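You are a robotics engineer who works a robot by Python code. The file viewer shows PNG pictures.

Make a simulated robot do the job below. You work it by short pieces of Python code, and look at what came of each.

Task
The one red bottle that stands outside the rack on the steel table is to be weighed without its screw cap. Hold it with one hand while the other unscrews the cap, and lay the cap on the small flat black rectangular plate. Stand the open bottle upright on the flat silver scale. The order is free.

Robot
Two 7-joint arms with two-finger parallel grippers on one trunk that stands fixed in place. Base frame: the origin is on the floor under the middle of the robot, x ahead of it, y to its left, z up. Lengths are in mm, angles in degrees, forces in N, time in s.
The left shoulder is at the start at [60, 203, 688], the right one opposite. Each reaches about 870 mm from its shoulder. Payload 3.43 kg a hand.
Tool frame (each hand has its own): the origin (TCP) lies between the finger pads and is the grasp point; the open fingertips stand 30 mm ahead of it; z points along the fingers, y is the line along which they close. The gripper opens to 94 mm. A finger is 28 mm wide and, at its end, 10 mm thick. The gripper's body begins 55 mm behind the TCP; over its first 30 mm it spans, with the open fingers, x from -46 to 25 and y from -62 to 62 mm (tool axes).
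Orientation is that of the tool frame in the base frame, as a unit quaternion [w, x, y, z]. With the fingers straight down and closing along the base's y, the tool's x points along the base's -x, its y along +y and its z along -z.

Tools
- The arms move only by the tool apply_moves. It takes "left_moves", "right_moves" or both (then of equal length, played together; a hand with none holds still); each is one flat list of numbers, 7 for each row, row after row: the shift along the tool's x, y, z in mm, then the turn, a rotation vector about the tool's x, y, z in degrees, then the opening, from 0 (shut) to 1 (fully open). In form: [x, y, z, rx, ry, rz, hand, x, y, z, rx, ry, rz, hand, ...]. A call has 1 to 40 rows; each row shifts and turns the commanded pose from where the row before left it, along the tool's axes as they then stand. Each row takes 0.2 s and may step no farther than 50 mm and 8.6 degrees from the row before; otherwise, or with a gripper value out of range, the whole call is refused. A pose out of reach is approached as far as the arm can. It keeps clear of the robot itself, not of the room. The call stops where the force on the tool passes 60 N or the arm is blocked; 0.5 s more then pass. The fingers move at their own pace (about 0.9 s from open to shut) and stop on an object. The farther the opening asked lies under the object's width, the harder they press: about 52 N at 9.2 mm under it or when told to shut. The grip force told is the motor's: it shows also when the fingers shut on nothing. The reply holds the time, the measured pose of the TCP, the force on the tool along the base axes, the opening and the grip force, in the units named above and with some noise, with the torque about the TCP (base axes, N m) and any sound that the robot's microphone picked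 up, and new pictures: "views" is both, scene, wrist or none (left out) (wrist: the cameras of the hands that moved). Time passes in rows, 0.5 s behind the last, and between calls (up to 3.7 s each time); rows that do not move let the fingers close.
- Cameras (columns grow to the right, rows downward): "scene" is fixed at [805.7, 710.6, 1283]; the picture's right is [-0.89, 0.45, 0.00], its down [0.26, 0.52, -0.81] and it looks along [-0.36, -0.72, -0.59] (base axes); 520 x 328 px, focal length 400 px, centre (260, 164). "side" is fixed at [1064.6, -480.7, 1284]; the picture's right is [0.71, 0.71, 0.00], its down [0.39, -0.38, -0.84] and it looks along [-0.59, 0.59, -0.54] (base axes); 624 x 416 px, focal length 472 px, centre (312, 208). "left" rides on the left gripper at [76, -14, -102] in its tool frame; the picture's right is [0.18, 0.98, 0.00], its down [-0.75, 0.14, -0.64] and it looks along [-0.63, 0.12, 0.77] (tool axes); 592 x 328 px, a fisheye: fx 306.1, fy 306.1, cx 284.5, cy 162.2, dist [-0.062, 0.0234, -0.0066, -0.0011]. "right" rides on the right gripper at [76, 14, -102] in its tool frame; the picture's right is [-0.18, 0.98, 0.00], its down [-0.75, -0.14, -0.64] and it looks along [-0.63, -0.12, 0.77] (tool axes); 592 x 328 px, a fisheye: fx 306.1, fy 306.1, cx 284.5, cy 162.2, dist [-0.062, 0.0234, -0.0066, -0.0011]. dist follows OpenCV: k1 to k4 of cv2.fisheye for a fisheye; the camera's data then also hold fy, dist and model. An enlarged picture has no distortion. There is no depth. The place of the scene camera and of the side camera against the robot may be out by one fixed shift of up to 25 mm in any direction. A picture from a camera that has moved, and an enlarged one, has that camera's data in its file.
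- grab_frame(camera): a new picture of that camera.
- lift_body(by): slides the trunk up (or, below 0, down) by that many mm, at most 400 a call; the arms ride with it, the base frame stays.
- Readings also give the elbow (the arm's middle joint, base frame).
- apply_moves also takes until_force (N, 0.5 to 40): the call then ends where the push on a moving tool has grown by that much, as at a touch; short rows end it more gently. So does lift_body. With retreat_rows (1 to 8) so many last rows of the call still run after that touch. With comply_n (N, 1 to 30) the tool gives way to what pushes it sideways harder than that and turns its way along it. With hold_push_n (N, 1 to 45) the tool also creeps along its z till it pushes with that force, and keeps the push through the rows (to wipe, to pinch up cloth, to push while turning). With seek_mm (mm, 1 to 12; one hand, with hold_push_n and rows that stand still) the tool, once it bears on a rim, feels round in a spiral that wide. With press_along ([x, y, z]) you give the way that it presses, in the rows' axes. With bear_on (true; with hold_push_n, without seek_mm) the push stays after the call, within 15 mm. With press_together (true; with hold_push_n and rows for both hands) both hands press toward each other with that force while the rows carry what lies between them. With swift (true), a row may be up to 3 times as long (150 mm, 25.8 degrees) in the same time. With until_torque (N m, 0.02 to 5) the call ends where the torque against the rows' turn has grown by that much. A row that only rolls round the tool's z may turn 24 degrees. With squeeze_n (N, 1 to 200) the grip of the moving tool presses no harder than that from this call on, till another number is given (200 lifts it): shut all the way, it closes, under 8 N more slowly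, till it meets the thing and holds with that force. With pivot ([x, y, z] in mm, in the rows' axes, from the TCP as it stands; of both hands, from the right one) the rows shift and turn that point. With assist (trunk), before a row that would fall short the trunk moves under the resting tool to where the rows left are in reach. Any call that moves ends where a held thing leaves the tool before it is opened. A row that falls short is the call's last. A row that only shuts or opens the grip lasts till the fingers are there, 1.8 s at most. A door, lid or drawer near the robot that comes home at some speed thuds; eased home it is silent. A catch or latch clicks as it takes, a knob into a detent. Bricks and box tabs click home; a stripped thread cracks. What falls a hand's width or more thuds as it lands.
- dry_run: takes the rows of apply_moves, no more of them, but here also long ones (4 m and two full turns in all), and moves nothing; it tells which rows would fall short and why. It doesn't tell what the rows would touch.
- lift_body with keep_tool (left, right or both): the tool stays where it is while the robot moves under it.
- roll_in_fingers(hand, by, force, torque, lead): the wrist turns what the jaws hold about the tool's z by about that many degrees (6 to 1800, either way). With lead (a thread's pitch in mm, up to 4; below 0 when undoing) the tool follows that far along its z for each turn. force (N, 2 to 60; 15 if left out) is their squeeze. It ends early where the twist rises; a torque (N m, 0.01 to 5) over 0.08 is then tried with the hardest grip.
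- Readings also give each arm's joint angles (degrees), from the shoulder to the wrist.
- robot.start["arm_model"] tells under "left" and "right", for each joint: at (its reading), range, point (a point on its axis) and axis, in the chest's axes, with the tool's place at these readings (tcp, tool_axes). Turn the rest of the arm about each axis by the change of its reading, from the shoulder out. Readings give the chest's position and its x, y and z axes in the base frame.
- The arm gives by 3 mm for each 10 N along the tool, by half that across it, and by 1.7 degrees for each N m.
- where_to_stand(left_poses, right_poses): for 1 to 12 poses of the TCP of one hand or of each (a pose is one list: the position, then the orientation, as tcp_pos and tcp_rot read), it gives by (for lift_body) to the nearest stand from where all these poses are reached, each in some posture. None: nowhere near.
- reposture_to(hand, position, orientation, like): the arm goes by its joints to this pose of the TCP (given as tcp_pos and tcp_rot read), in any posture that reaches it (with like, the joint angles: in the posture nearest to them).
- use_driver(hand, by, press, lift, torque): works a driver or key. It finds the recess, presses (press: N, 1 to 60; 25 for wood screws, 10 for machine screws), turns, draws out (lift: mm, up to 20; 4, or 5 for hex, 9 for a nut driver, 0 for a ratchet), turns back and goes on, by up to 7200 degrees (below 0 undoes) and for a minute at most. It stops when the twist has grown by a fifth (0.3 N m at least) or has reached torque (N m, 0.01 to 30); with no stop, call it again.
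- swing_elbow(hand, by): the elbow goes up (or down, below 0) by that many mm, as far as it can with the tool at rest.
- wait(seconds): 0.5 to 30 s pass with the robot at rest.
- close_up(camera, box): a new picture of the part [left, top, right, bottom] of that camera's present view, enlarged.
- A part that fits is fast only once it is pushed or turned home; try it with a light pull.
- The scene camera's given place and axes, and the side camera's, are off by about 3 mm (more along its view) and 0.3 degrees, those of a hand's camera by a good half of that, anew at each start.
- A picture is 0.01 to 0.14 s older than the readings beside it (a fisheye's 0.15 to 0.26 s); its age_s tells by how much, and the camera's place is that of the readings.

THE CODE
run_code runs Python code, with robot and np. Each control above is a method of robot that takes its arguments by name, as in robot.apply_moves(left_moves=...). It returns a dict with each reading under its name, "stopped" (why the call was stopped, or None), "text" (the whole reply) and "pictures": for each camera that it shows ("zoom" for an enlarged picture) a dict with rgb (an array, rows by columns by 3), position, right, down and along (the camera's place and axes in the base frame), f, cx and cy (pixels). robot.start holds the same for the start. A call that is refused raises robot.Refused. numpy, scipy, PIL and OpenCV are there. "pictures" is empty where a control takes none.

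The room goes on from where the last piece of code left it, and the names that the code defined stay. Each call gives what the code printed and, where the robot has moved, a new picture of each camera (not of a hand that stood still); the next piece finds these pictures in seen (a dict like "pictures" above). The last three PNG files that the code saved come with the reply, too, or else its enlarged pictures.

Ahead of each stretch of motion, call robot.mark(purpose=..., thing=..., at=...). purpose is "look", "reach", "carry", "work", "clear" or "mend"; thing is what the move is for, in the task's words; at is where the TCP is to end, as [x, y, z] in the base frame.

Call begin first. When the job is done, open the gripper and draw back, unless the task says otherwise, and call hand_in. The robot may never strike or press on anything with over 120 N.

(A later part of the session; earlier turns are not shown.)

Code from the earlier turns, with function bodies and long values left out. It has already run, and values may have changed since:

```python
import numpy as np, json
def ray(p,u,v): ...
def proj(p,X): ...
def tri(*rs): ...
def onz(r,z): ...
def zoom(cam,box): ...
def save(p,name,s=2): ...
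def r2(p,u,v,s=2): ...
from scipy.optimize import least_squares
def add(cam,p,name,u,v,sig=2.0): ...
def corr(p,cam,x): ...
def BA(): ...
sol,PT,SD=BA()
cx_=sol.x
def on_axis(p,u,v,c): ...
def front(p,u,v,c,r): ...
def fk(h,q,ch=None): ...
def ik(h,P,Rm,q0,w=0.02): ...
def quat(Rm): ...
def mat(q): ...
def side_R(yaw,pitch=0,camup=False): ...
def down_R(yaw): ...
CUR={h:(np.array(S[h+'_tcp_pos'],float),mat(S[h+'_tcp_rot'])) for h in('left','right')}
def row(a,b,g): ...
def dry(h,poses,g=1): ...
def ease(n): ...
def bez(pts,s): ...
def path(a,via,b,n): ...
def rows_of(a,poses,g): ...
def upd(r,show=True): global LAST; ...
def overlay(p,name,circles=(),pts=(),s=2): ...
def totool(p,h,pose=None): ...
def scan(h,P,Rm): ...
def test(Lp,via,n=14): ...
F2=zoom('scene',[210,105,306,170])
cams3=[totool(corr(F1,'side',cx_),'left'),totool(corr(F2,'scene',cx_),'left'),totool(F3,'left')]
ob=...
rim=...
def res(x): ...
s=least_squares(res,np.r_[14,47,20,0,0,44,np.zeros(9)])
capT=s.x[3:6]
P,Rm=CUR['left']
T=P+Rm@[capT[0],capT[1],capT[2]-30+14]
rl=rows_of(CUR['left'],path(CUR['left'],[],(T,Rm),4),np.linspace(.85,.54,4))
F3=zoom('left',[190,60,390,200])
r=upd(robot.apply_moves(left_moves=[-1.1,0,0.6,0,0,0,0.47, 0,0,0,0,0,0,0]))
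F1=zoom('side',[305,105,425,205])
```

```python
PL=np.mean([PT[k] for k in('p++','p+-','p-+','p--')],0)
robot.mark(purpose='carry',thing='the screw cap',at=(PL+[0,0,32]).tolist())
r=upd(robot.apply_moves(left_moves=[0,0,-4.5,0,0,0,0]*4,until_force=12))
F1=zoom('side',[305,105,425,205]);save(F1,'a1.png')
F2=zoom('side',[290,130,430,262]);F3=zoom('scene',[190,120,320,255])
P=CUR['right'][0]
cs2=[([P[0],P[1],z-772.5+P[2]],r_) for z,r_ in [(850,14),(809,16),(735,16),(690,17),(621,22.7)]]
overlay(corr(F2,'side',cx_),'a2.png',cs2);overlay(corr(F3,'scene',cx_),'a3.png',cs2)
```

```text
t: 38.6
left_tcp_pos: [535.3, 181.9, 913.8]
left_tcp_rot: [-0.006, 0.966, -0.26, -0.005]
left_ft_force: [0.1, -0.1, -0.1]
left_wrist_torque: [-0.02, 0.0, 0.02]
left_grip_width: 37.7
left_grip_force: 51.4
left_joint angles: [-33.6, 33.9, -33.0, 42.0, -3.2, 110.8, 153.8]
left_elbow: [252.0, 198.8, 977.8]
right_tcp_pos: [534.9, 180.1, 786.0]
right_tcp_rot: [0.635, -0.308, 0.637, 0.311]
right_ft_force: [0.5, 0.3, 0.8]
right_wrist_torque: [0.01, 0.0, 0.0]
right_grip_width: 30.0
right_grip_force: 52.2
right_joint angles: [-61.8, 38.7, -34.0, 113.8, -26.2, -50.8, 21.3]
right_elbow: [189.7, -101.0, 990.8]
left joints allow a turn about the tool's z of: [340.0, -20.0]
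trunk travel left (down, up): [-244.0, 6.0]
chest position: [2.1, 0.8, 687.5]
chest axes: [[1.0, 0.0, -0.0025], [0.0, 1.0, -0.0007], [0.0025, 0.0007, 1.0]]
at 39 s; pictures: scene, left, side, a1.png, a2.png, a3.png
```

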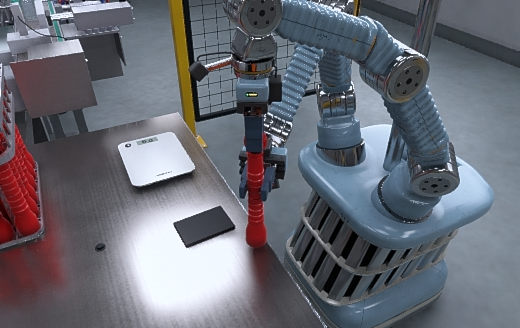

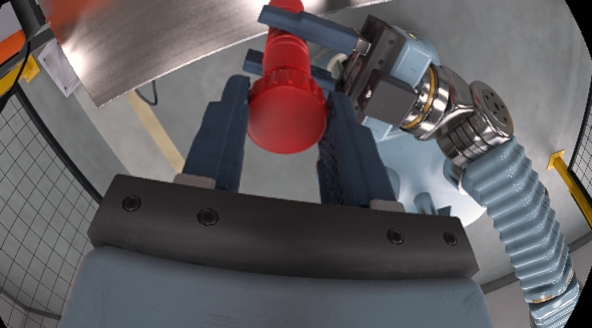

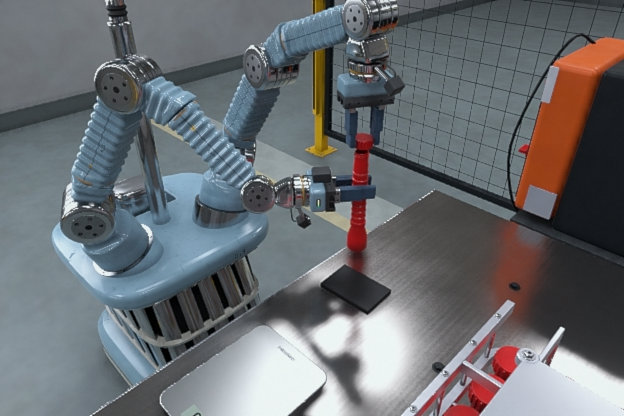

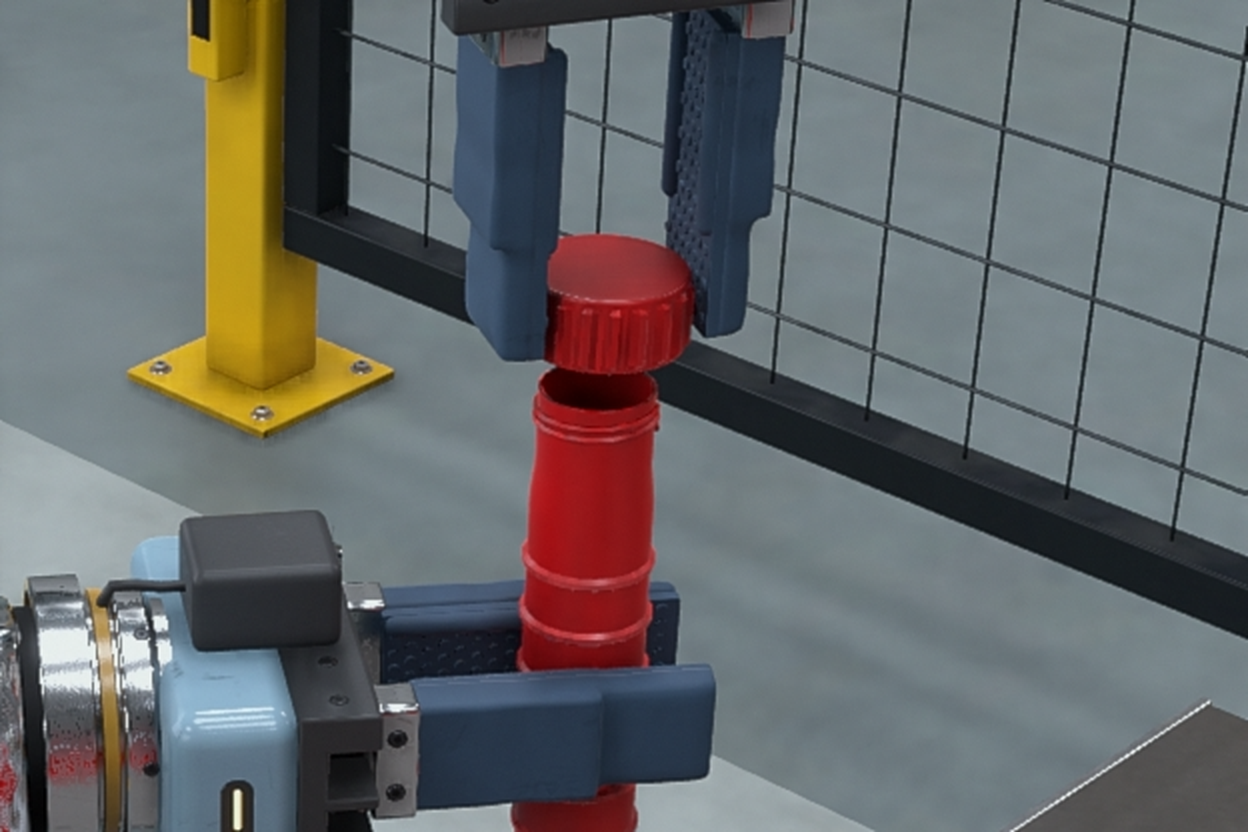

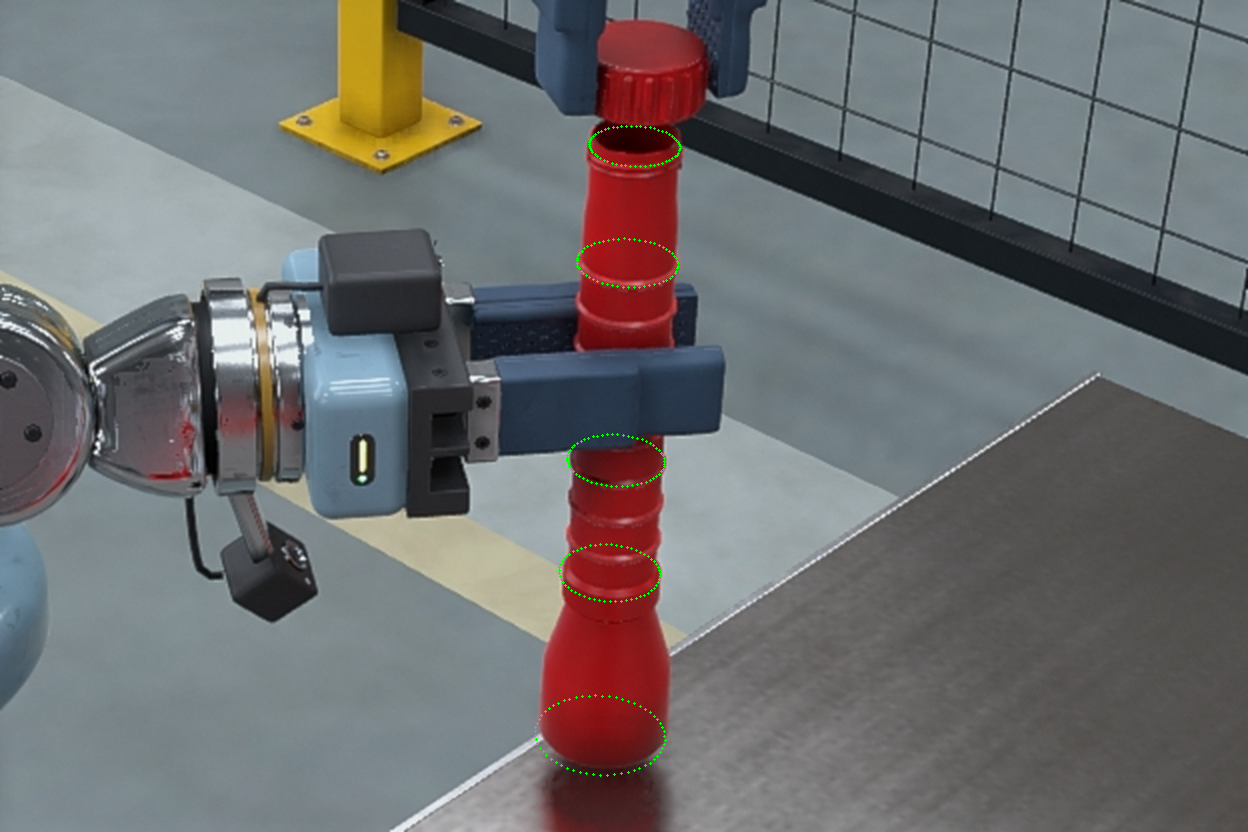

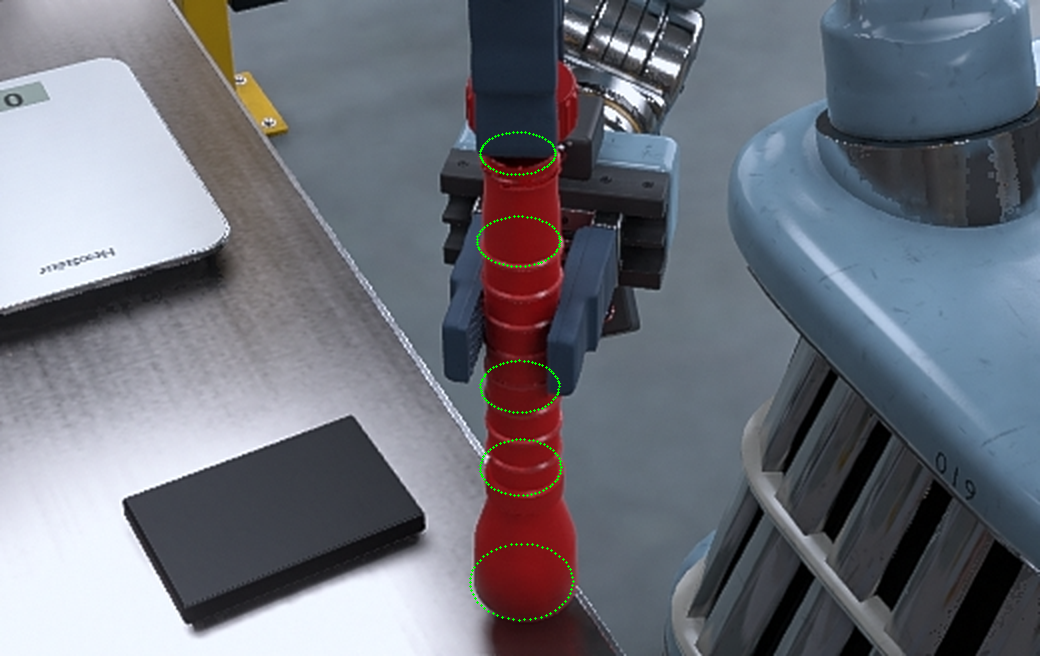

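```python
Sc=np.array([648,-212,640+152.5]);Rs=side_R(8)
pr=path(CUR['right'],[[520,60,803],[620,-195,850]],(Sc+[0,0,12],Rs),15);pr+= [pr[-1]]*3
Rp=down_R(135)
pl_=[CUR['left']]*4+path(CUR['left'],[[575,160,875],[616,86,760]],(PL+[0,0,32.5+12],Rp),14)
rr=rows_of(CUR['right'],pr,0);rl=rows_of(CUR['left'],pl_,0)
for a,b in zip(pr,pl_):print(a[0].round(),b[0].round(),np.linalg.norm((a[0]-b[0])[:2]).round())
d=robot.dry_run(right_moves=rr+[16,0,0,0,0,0,0],left_moves=rl+[0,0,16,0,0,0,0])['text'];print(d)
if d.startswith('every'):
    robot.mark(purpose='carry',thing='the open bottle to the scale and the cap to the black plate',at=Sc.tolist())
    upd(robot.apply_moves(right_moves=rr,left_moves=rl))
    F1=zoom('side',[306,245,406,321]);F2=zoom('scene',[160,188,250,254]);F3=zoom('scene',[90,55,220,194])
    save(F1,'a1.png');save(F2,'a2.png');save(F3,'a3.png')
```

```text
rows 18 max step 46.8 3.9
rows 18 max step 29.3 1.4
[534. 176. 787.] [535. 182. 914.] 6.0
[534. 162. 789.] [535. 182. 914.] 20.0
[534. 138. 792.] [535. 182. 914.] 44.0
[538. 100. 798.] [535. 182. 914.] 82.0
[545.  57. 805.] [537. 181. 912.] 125.0
[556.  12. 811.] [542. 178. 907.] 167.0
[568. -33. 816.] [550. 172. 896.] 205.0
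[583. -76. 821.] [561. 162. 879.] 238.0
[ 597. -116.  823.] [571. 150. 859.] 267.0
[ 612. -151.  824.] [581. 138. 836.] 290.0
[ 626. -179.  821.] [591. 125. 812.] 307.0
[ 637. -199.  816.] [599. 114. 786.] 315.0
[ 644. -208.  810.] [605. 103. 760.] 313.0
[ 647. -211.  806.] [611.  94. 734.] 307.0
[ 648. -212.  804.] [614.  88. 708.] 301.0
[ 648. -212.  804.] [616.  85. 690.] 299.0
[ 648. -212.  804.] [616.  84. 680.] 298.0
[ 648. -212.  804.] [616.  84. 676.] 297.0
every row is in reach
t: 43.1
left_tcp_pos: [617.5, 82.1, 676.3]
left_tcp_rot: [-0.001, 0.924, -0.384, -0.001]
left_ft_force: [0.0, -0.4, -0.1]
left_wrist_torque: [-0.05, 0.01, 0.0]
left_grip_width: 37.7
left_grip_force: 51.7
left_joint angles: [-31.7, 48.4, -27.2, 63.5, 0.3, 75.8, 146.9]
left_elbow: [305.6, 151.9, 925.4]
right_tcp_pos: [646.6, -211.7, 804.9]
right_tcp_rot: [0.704, -0.048, 0.706, 0.05]
right_ft_force: [-0.3, -0.1, 0.4]
right_wrist_torque: [0.02, -0.03, -0.03]
right_grip_width: 30.0
right_grip_force: 52.0
right_joint angles: [-47.3, 25.0, -56.0, 118.5, -18.7, -46.9, 13.7]
right_elbow: [193.8, -210.9, 1008.8]
left joints allow a turn about the tool's z of: [350.0, -50.0]
right joints allow a turn about the tool's z of: [180.0, -300.0]
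trunk travel left (down, up): [-244.0, 6.0]
chest position: [2.3, 0.2, 688.2]
chest axes: [[1.0, 0.0, -0.0029], [0.0, 1.0, 0.0004], [0.0029, -0.0004, 1.0]]
at 43 s; pictures: scene, right, left, side, a1.png, a2.png, a3.png
```

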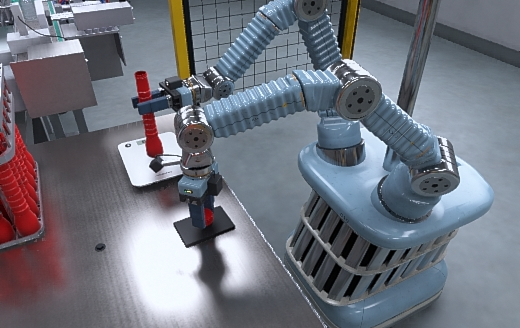

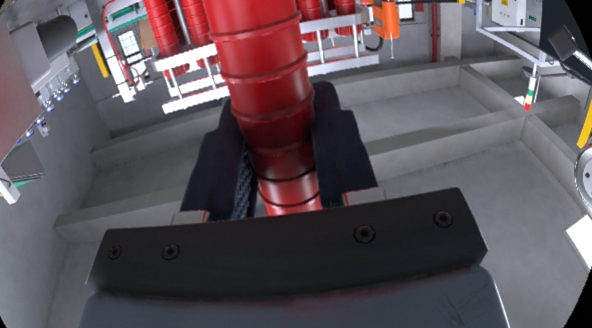

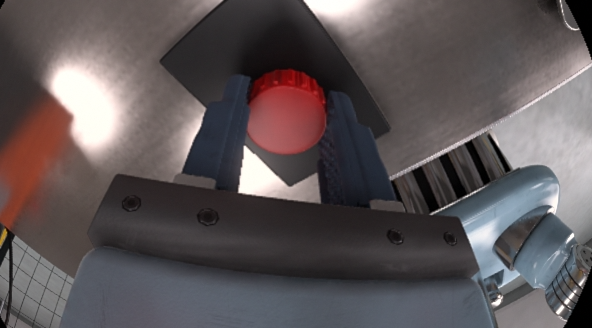

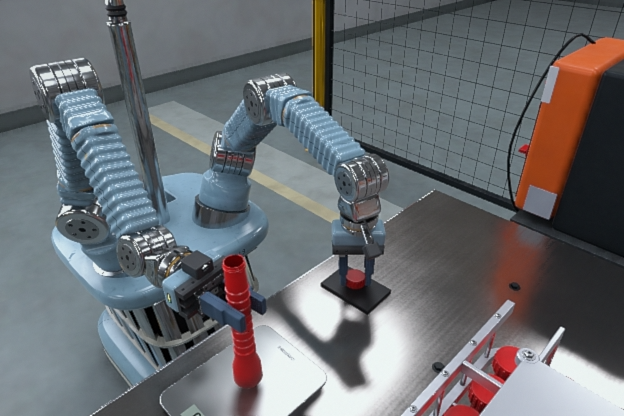

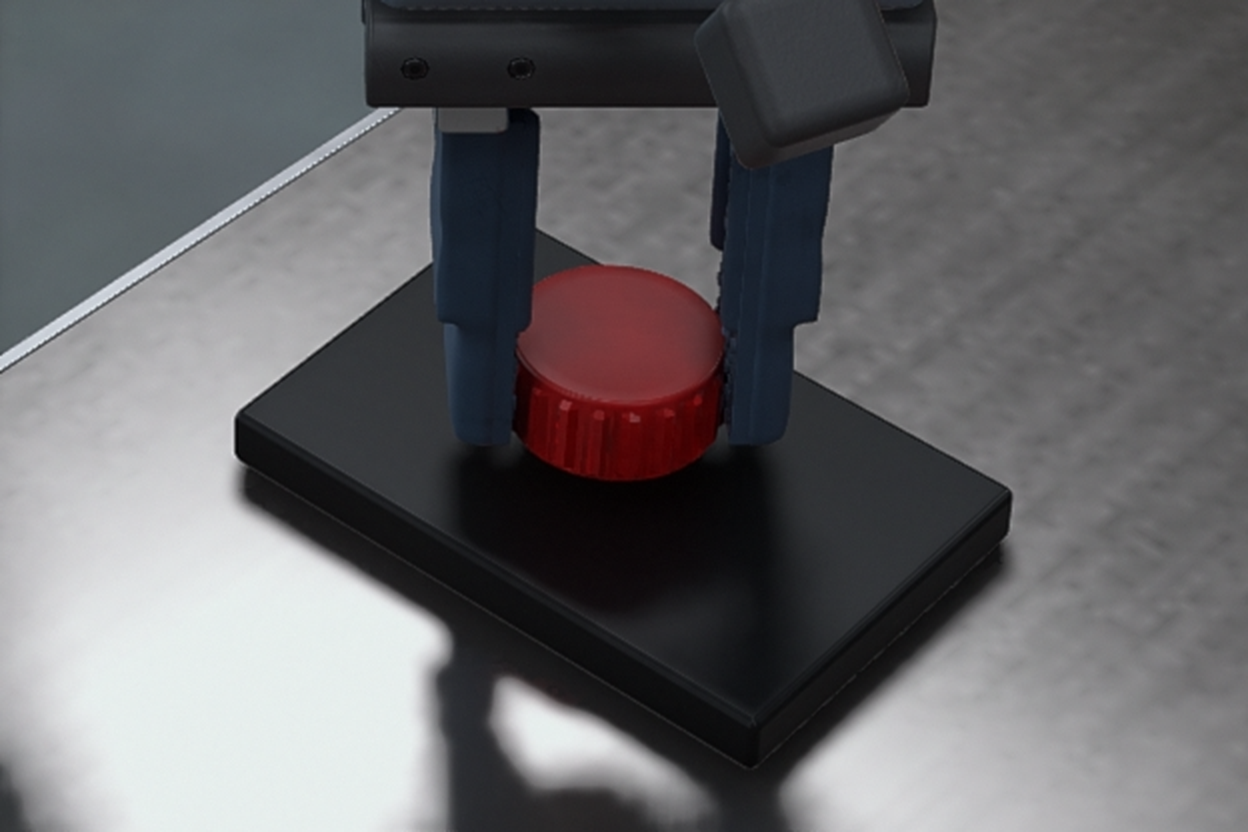

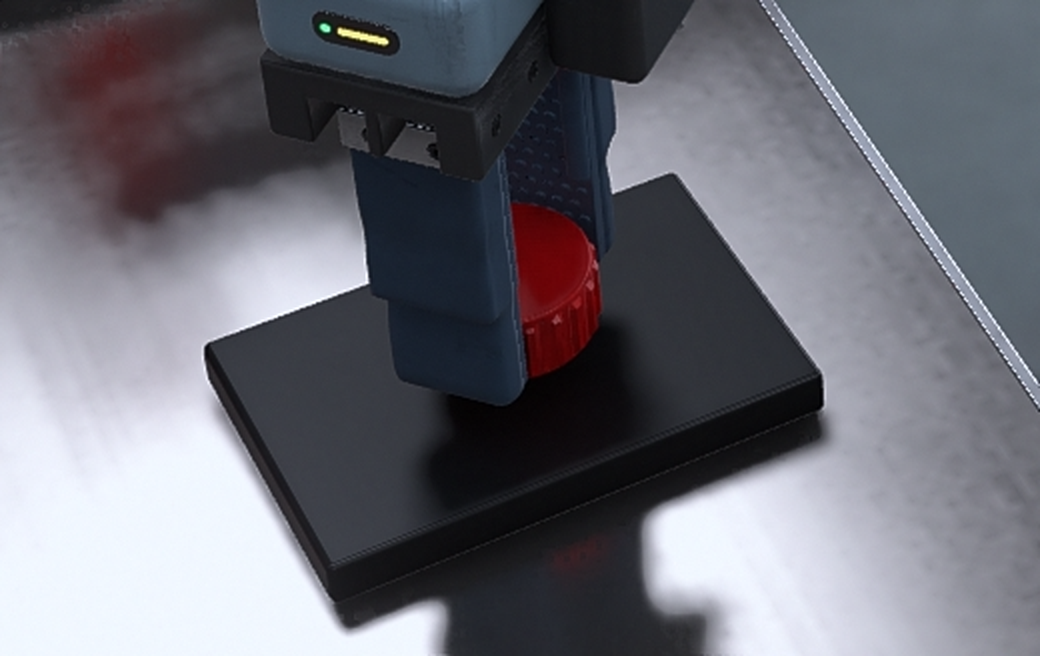

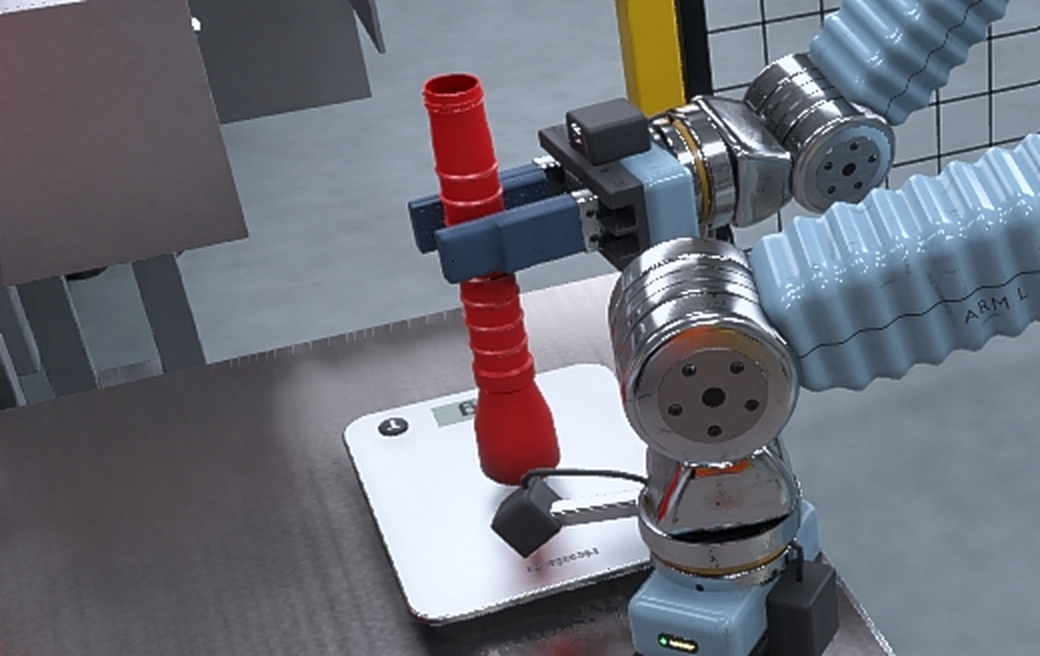

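```python
robot.mark(purpose='carry',thing='the screw cap',at=(PL+[0,0,32]).tolist())
rl=[]
for dz in [3,3]+[1.5]*9: rl+=[0,0,dz,0,0,0,0]
r=upd(robot.apply_moves(left_moves=rl,until_force=2.5))
robot.mark(purpose='carry',thing='the open bottle',at=Sc.tolist())
rr=[]
for dz in [3,3,2]+[1.0]*12: rr+=[dz,0,0,0,0,0,0]
r=upd(robot.apply_moves(right_moves=rr,until_force=2.5))
F1=zoom('side',[306,245,406,321]);F2=zoom('side',[140,240,340,416]);F3=zoom('scene',[90,55,220,194])
P=CUR['right'][0]
cs2=[([P[0],P[1],z-772.5+P[2]],r_) for z,r_ in [(852,14),(809,16),(735,16),(690,17),(621,22.7)]]
save(F1,'a1.png');overlay(corr(F2,'side',cx_),'a2.png',cs2);overlay(corr(F3,'scene',cx_),'a3.png',cs2)
```

```text
t: 45.2
left_tcp_pos: [617.7, 81.2, 666.6]
left_tcp_rot: [-0.002, 0.924, -0.384, -0.001]
left_ft_force: [0.2, -0.6, 2.2]
left_wrist_torque: [0.05, -0.02, 0.0]
left_grip_width: 37.7
left_grip_force: 51.6
left_joint angles: [-31.7, 48.7, -27.2, 64.7, 0.4, 74.1, 147.0]
left_elbow: [305.2, 145.1, 923.3]
right_tcp_pos: [646.6, -212.0, 804.8]
right_tcp_rot: [0.704, -0.047, 0.707, 0.049]
right_ft_force: [-0.3, -0.7, -0.9]
right_wrist_torque: [-0.01, -0.01, 0.02]
right_grip_width: 30.0
right_grip_force: 51.9
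right_joint angles: [-47.2, 25.0, -56.0, 118.5, -18.8, -46.9, 13.7]
right_elbow: [193.8, -210.9, 1008.8]
left joints allow a turn about the tool's z of: [350.0, -50.0]
trunk travel left (down, up): [-244.0, 6.0]
chest position: [2.2, 0.2, 688.2]
chest axes: [[1.0, 0.0, -0.0028], [0.0, 1.0, 0.0005], [0.0028, -0.0005, 1.0]]
stopped in row 8 (left hand): the force on the tool changed by as much as was asked; the commanded pose now lies on the row's line, as far along as the tool got
t: 48.0
left_tcp_pos: [617.5, 81.3, 666.6]
left_tcp_rot: [-0.002, 0.924, -0.384, -0.001]
left_ft_force: [0.4, 0.0, 2.1]
left_wrist_torque: [0.04, -0.04, -0.01]
left_grip_width: 37.7
left_grip_force: 51.5
left_joint angles: [-31.7, 48.8, -27.2, 64.7, 0.4, 74.2, 147.0]
left_elbow: [305.2, 145.1, 923.3]
right_tcp_pos: [647.4, -211.3, 789.7]
right_tcp_rot: [0.705, -0.048, 0.706, 0.048]
right_ft_force: [-0.2, -0.3, 0.4]
right_wrist_torque: [-0.04, -0.01, 0.04]
right_grip_width: 30.0
right_grip_force: 51.7
right_joint angles: [-45.6, 26.9, -55.1, 119.4, -18.2, -49.5, 13.9]
right_elbow: [205.1, -208.0, 1003.0]
right joints allow a turn about the tool's z of: [190.0, -290.0]
trunk travel left (down, up): [-244.0, 6.0]
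chest position: [2.2, 0.2, 688.1]
chest axes: [[1.0, 0.0, -0.0027], [0.0, 1.0, 0.0004], [0.0027, -0.0004, 1.0]]
stopped in row 12 (right hand): the force on the tool changed by as much as was asked; the commanded pose now lies on the row's line, as far along as the tool got
at 48 s; pictures: scene, right, left, side, a1.png, a2.png, a3.png
```

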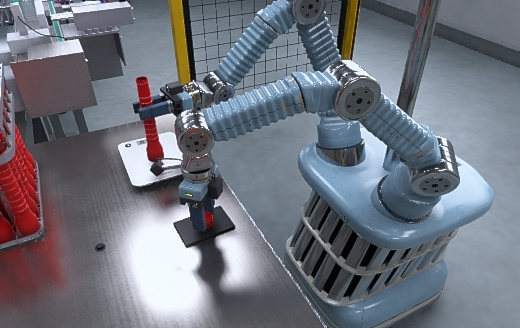

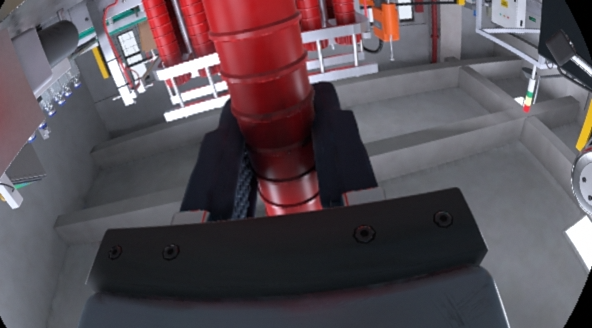

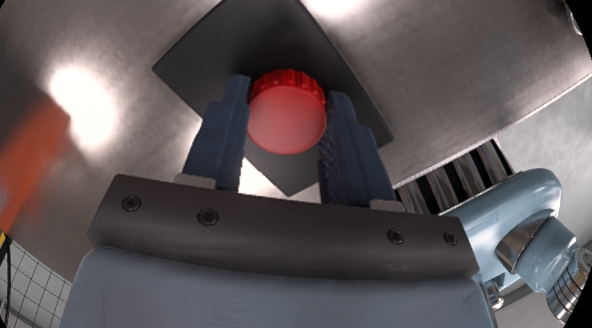

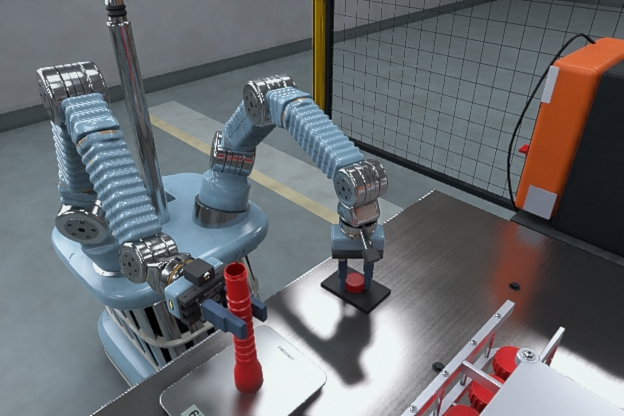

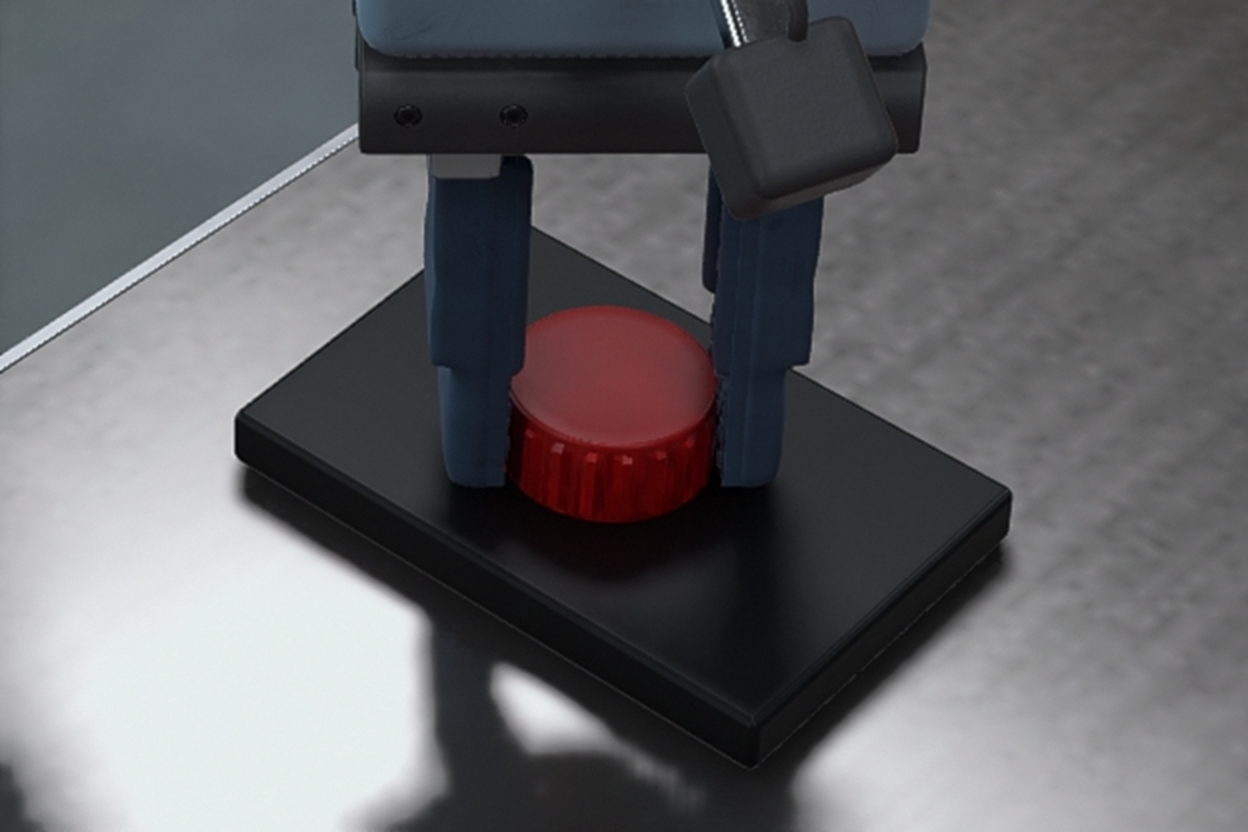

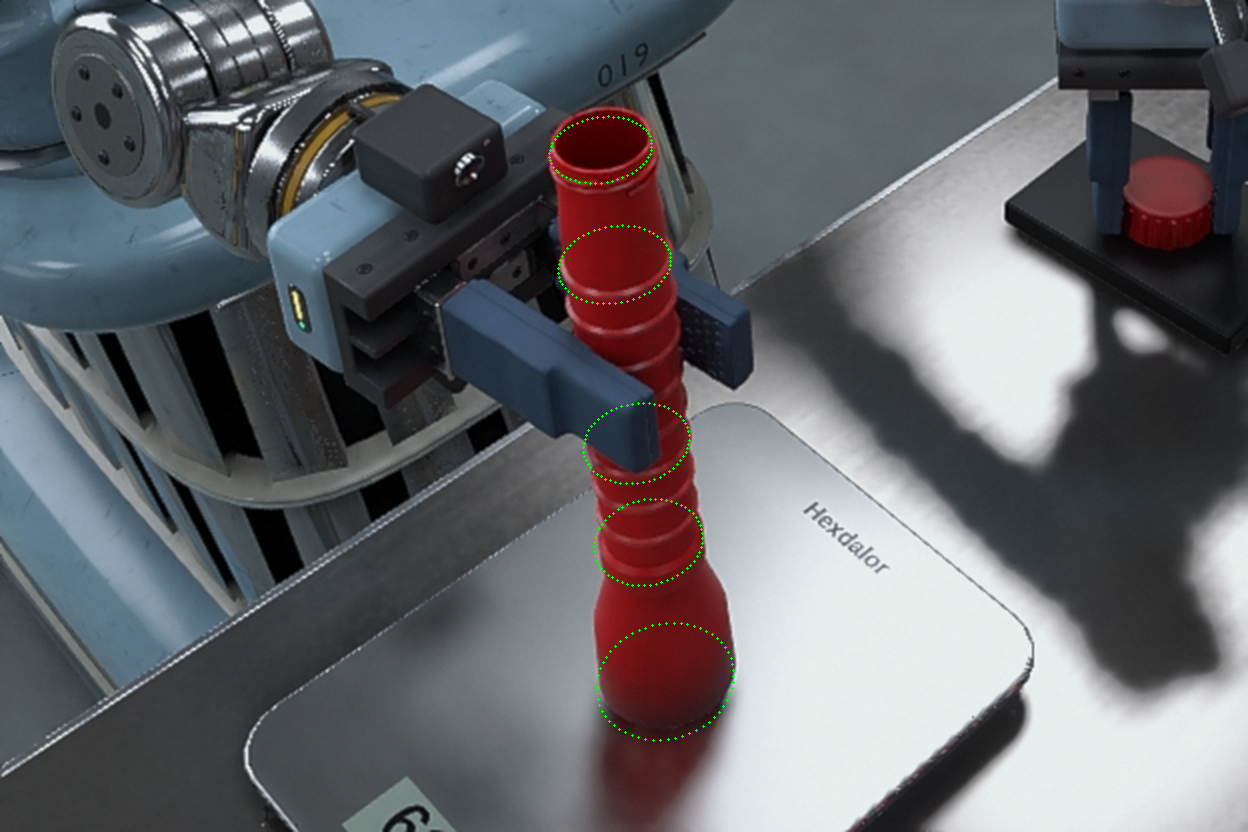

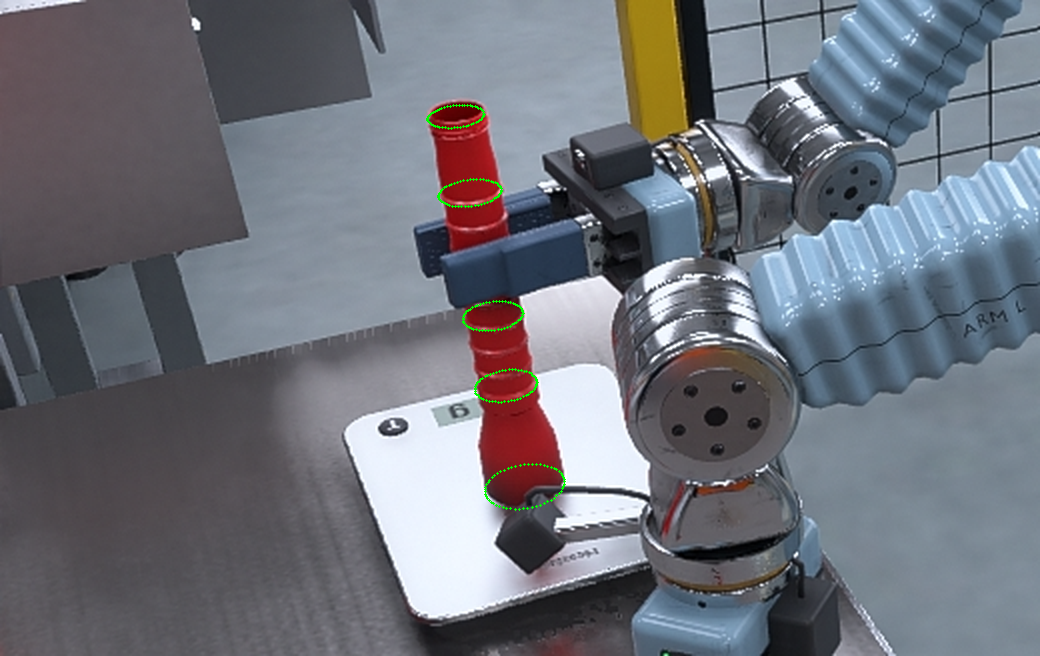

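```python
PR,RR=CUR['right'];PLf,RLf=CUR['left']
Re=PR-RR[:,2]*125+[0,0,35];Le=PLf+[-70,30,140]
pr=[CUR['right']]*6+path(CUR['right'],[PR-RR[:,2]*80],(Re,RR),8)
pl_=[CUR['left']]*6+path(CUR['left'],[PLf+[0,0,90]],(Le,RLf),8)
rr=rows_of(CUR['right'],pr,[.30,.34,.38,.48,.62,.75]+[.85]*8);rl=rows_of(CUR['left'],pl_,[.38,.42,.46,.54,.62,.68]+[.75]*8)
d=robot.dry_run(right_moves=rr,left_moves=rl)['text'];print(d)
if d.startswith('every'):
    robot.mark(purpose='clear',thing='the open bottle and the cap',at=Re.tolist())
    upd(robot.apply_moves(right_moves=rr,left_moves=rl))
    F1=zoom('side',[306,245,406,321]);F2=zoom('side',[140,240,340,416]);F3=zoom('scene',[90,55,220,194])
    save(F1,'a1.png',1);save(F2,'a2.png');save(F3,'a3.png')
```

```text
rows 14 max step 23.9 0.0
rows 14 max step 27.6 0.0
every row is in reach
t: 53.0
left_tcp_pos: [546.9, 112.9, 805.7]
left_tcp_rot: [-0.002, 0.924, -0.384, -0.001]
left_ft_force: [0.3, 0.5, 0.7]
left_wrist_torque: [0.02, -0.01, 0.05]
left_grip_width: 70.4
left_grip_force: 0.0
left_joint angles: [-39.5, 32.7, -30.1, 67.2, -4.0, 88.3, 148.0]
left_elbow: [234.1, 182.7, 986.2]
right_tcp_pos: [522.9, -230.1, 825.4]
right_tcp_rot: [0.704, -0.048, 0.707, 0.049]
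right_ft_force: [-0.4, -0.9, 0.3]
right_wrist_torque: [0.02, 0.01, 0.0]
right_grip_width: 80.3
right_grip_force: 0.1
right_joint angles: [-61.9, -10.6, -57.7, 139.5, -3.3, -40.5, -26.4]
right_elbow: [67.1, -370.8, 990.3]
left joints allow a turn about the tool's z of: [340.0, -60.0]
right joints allow a turn about the tool's z of: [290.0, -150.0]
trunk travel left (down, up): [-244.0, 6.0]
chest position: [1.8, -0.0, 688.3]
chest axes: [[1.0, 0.0, -0.0021], [0.0, 1.0, 0.0007], [0.0021, -0.0007, 1.0]]
at 53 s; pictures: scene, right, left, side, a1.png, a2.png, a3.png
```

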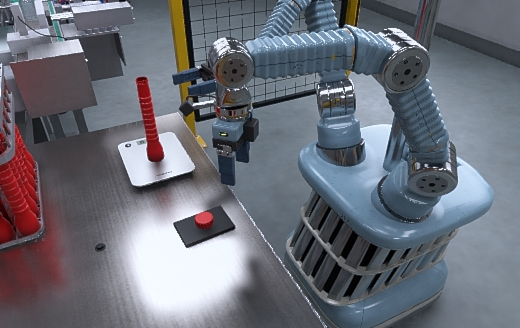

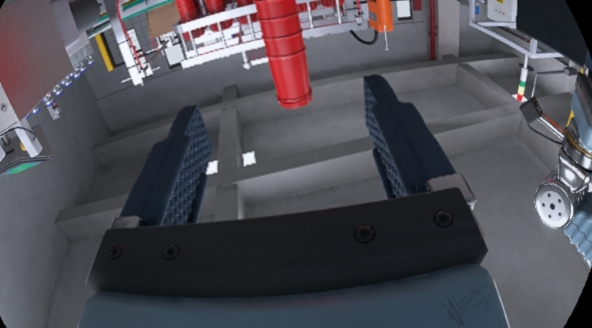

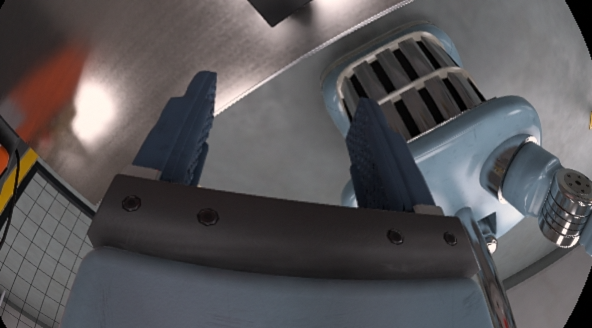

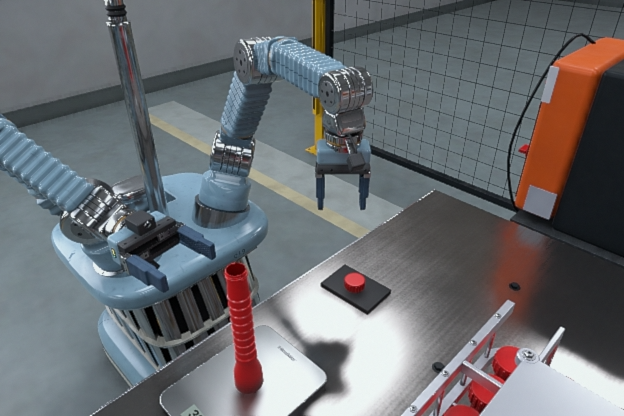

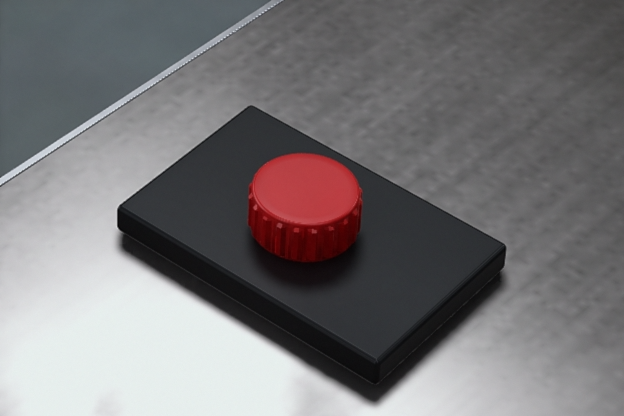

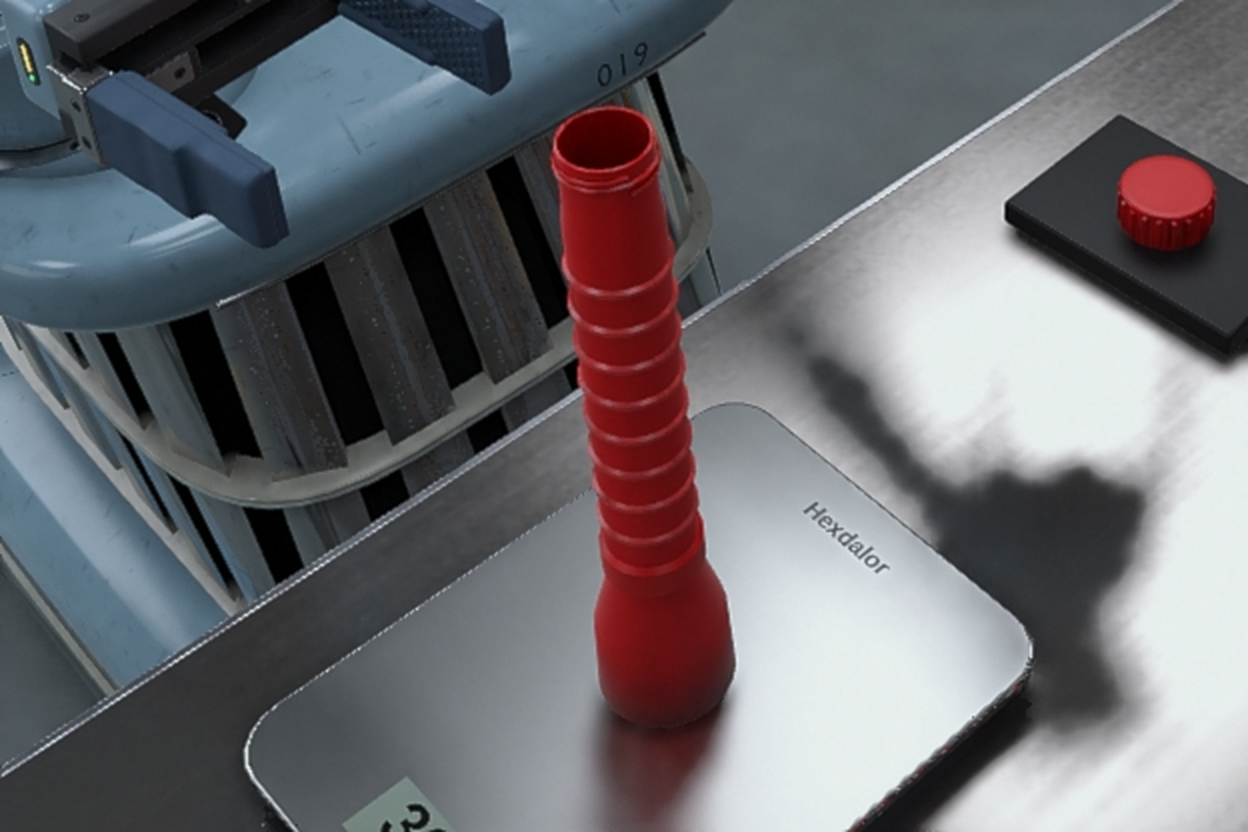

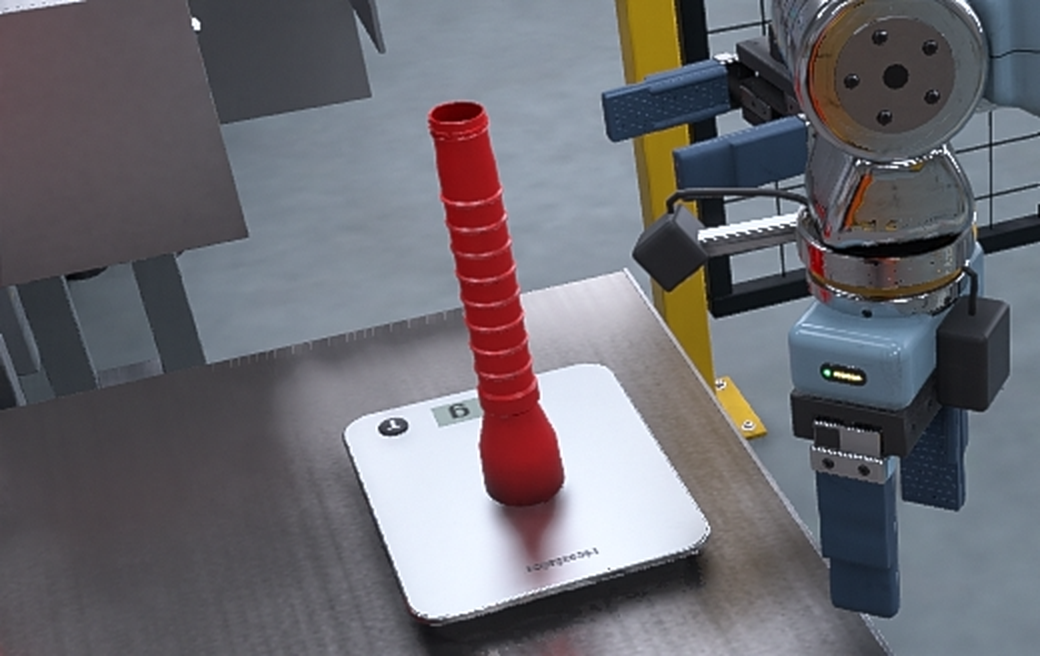

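Request:
hand_in()

```text
Handed in.
```

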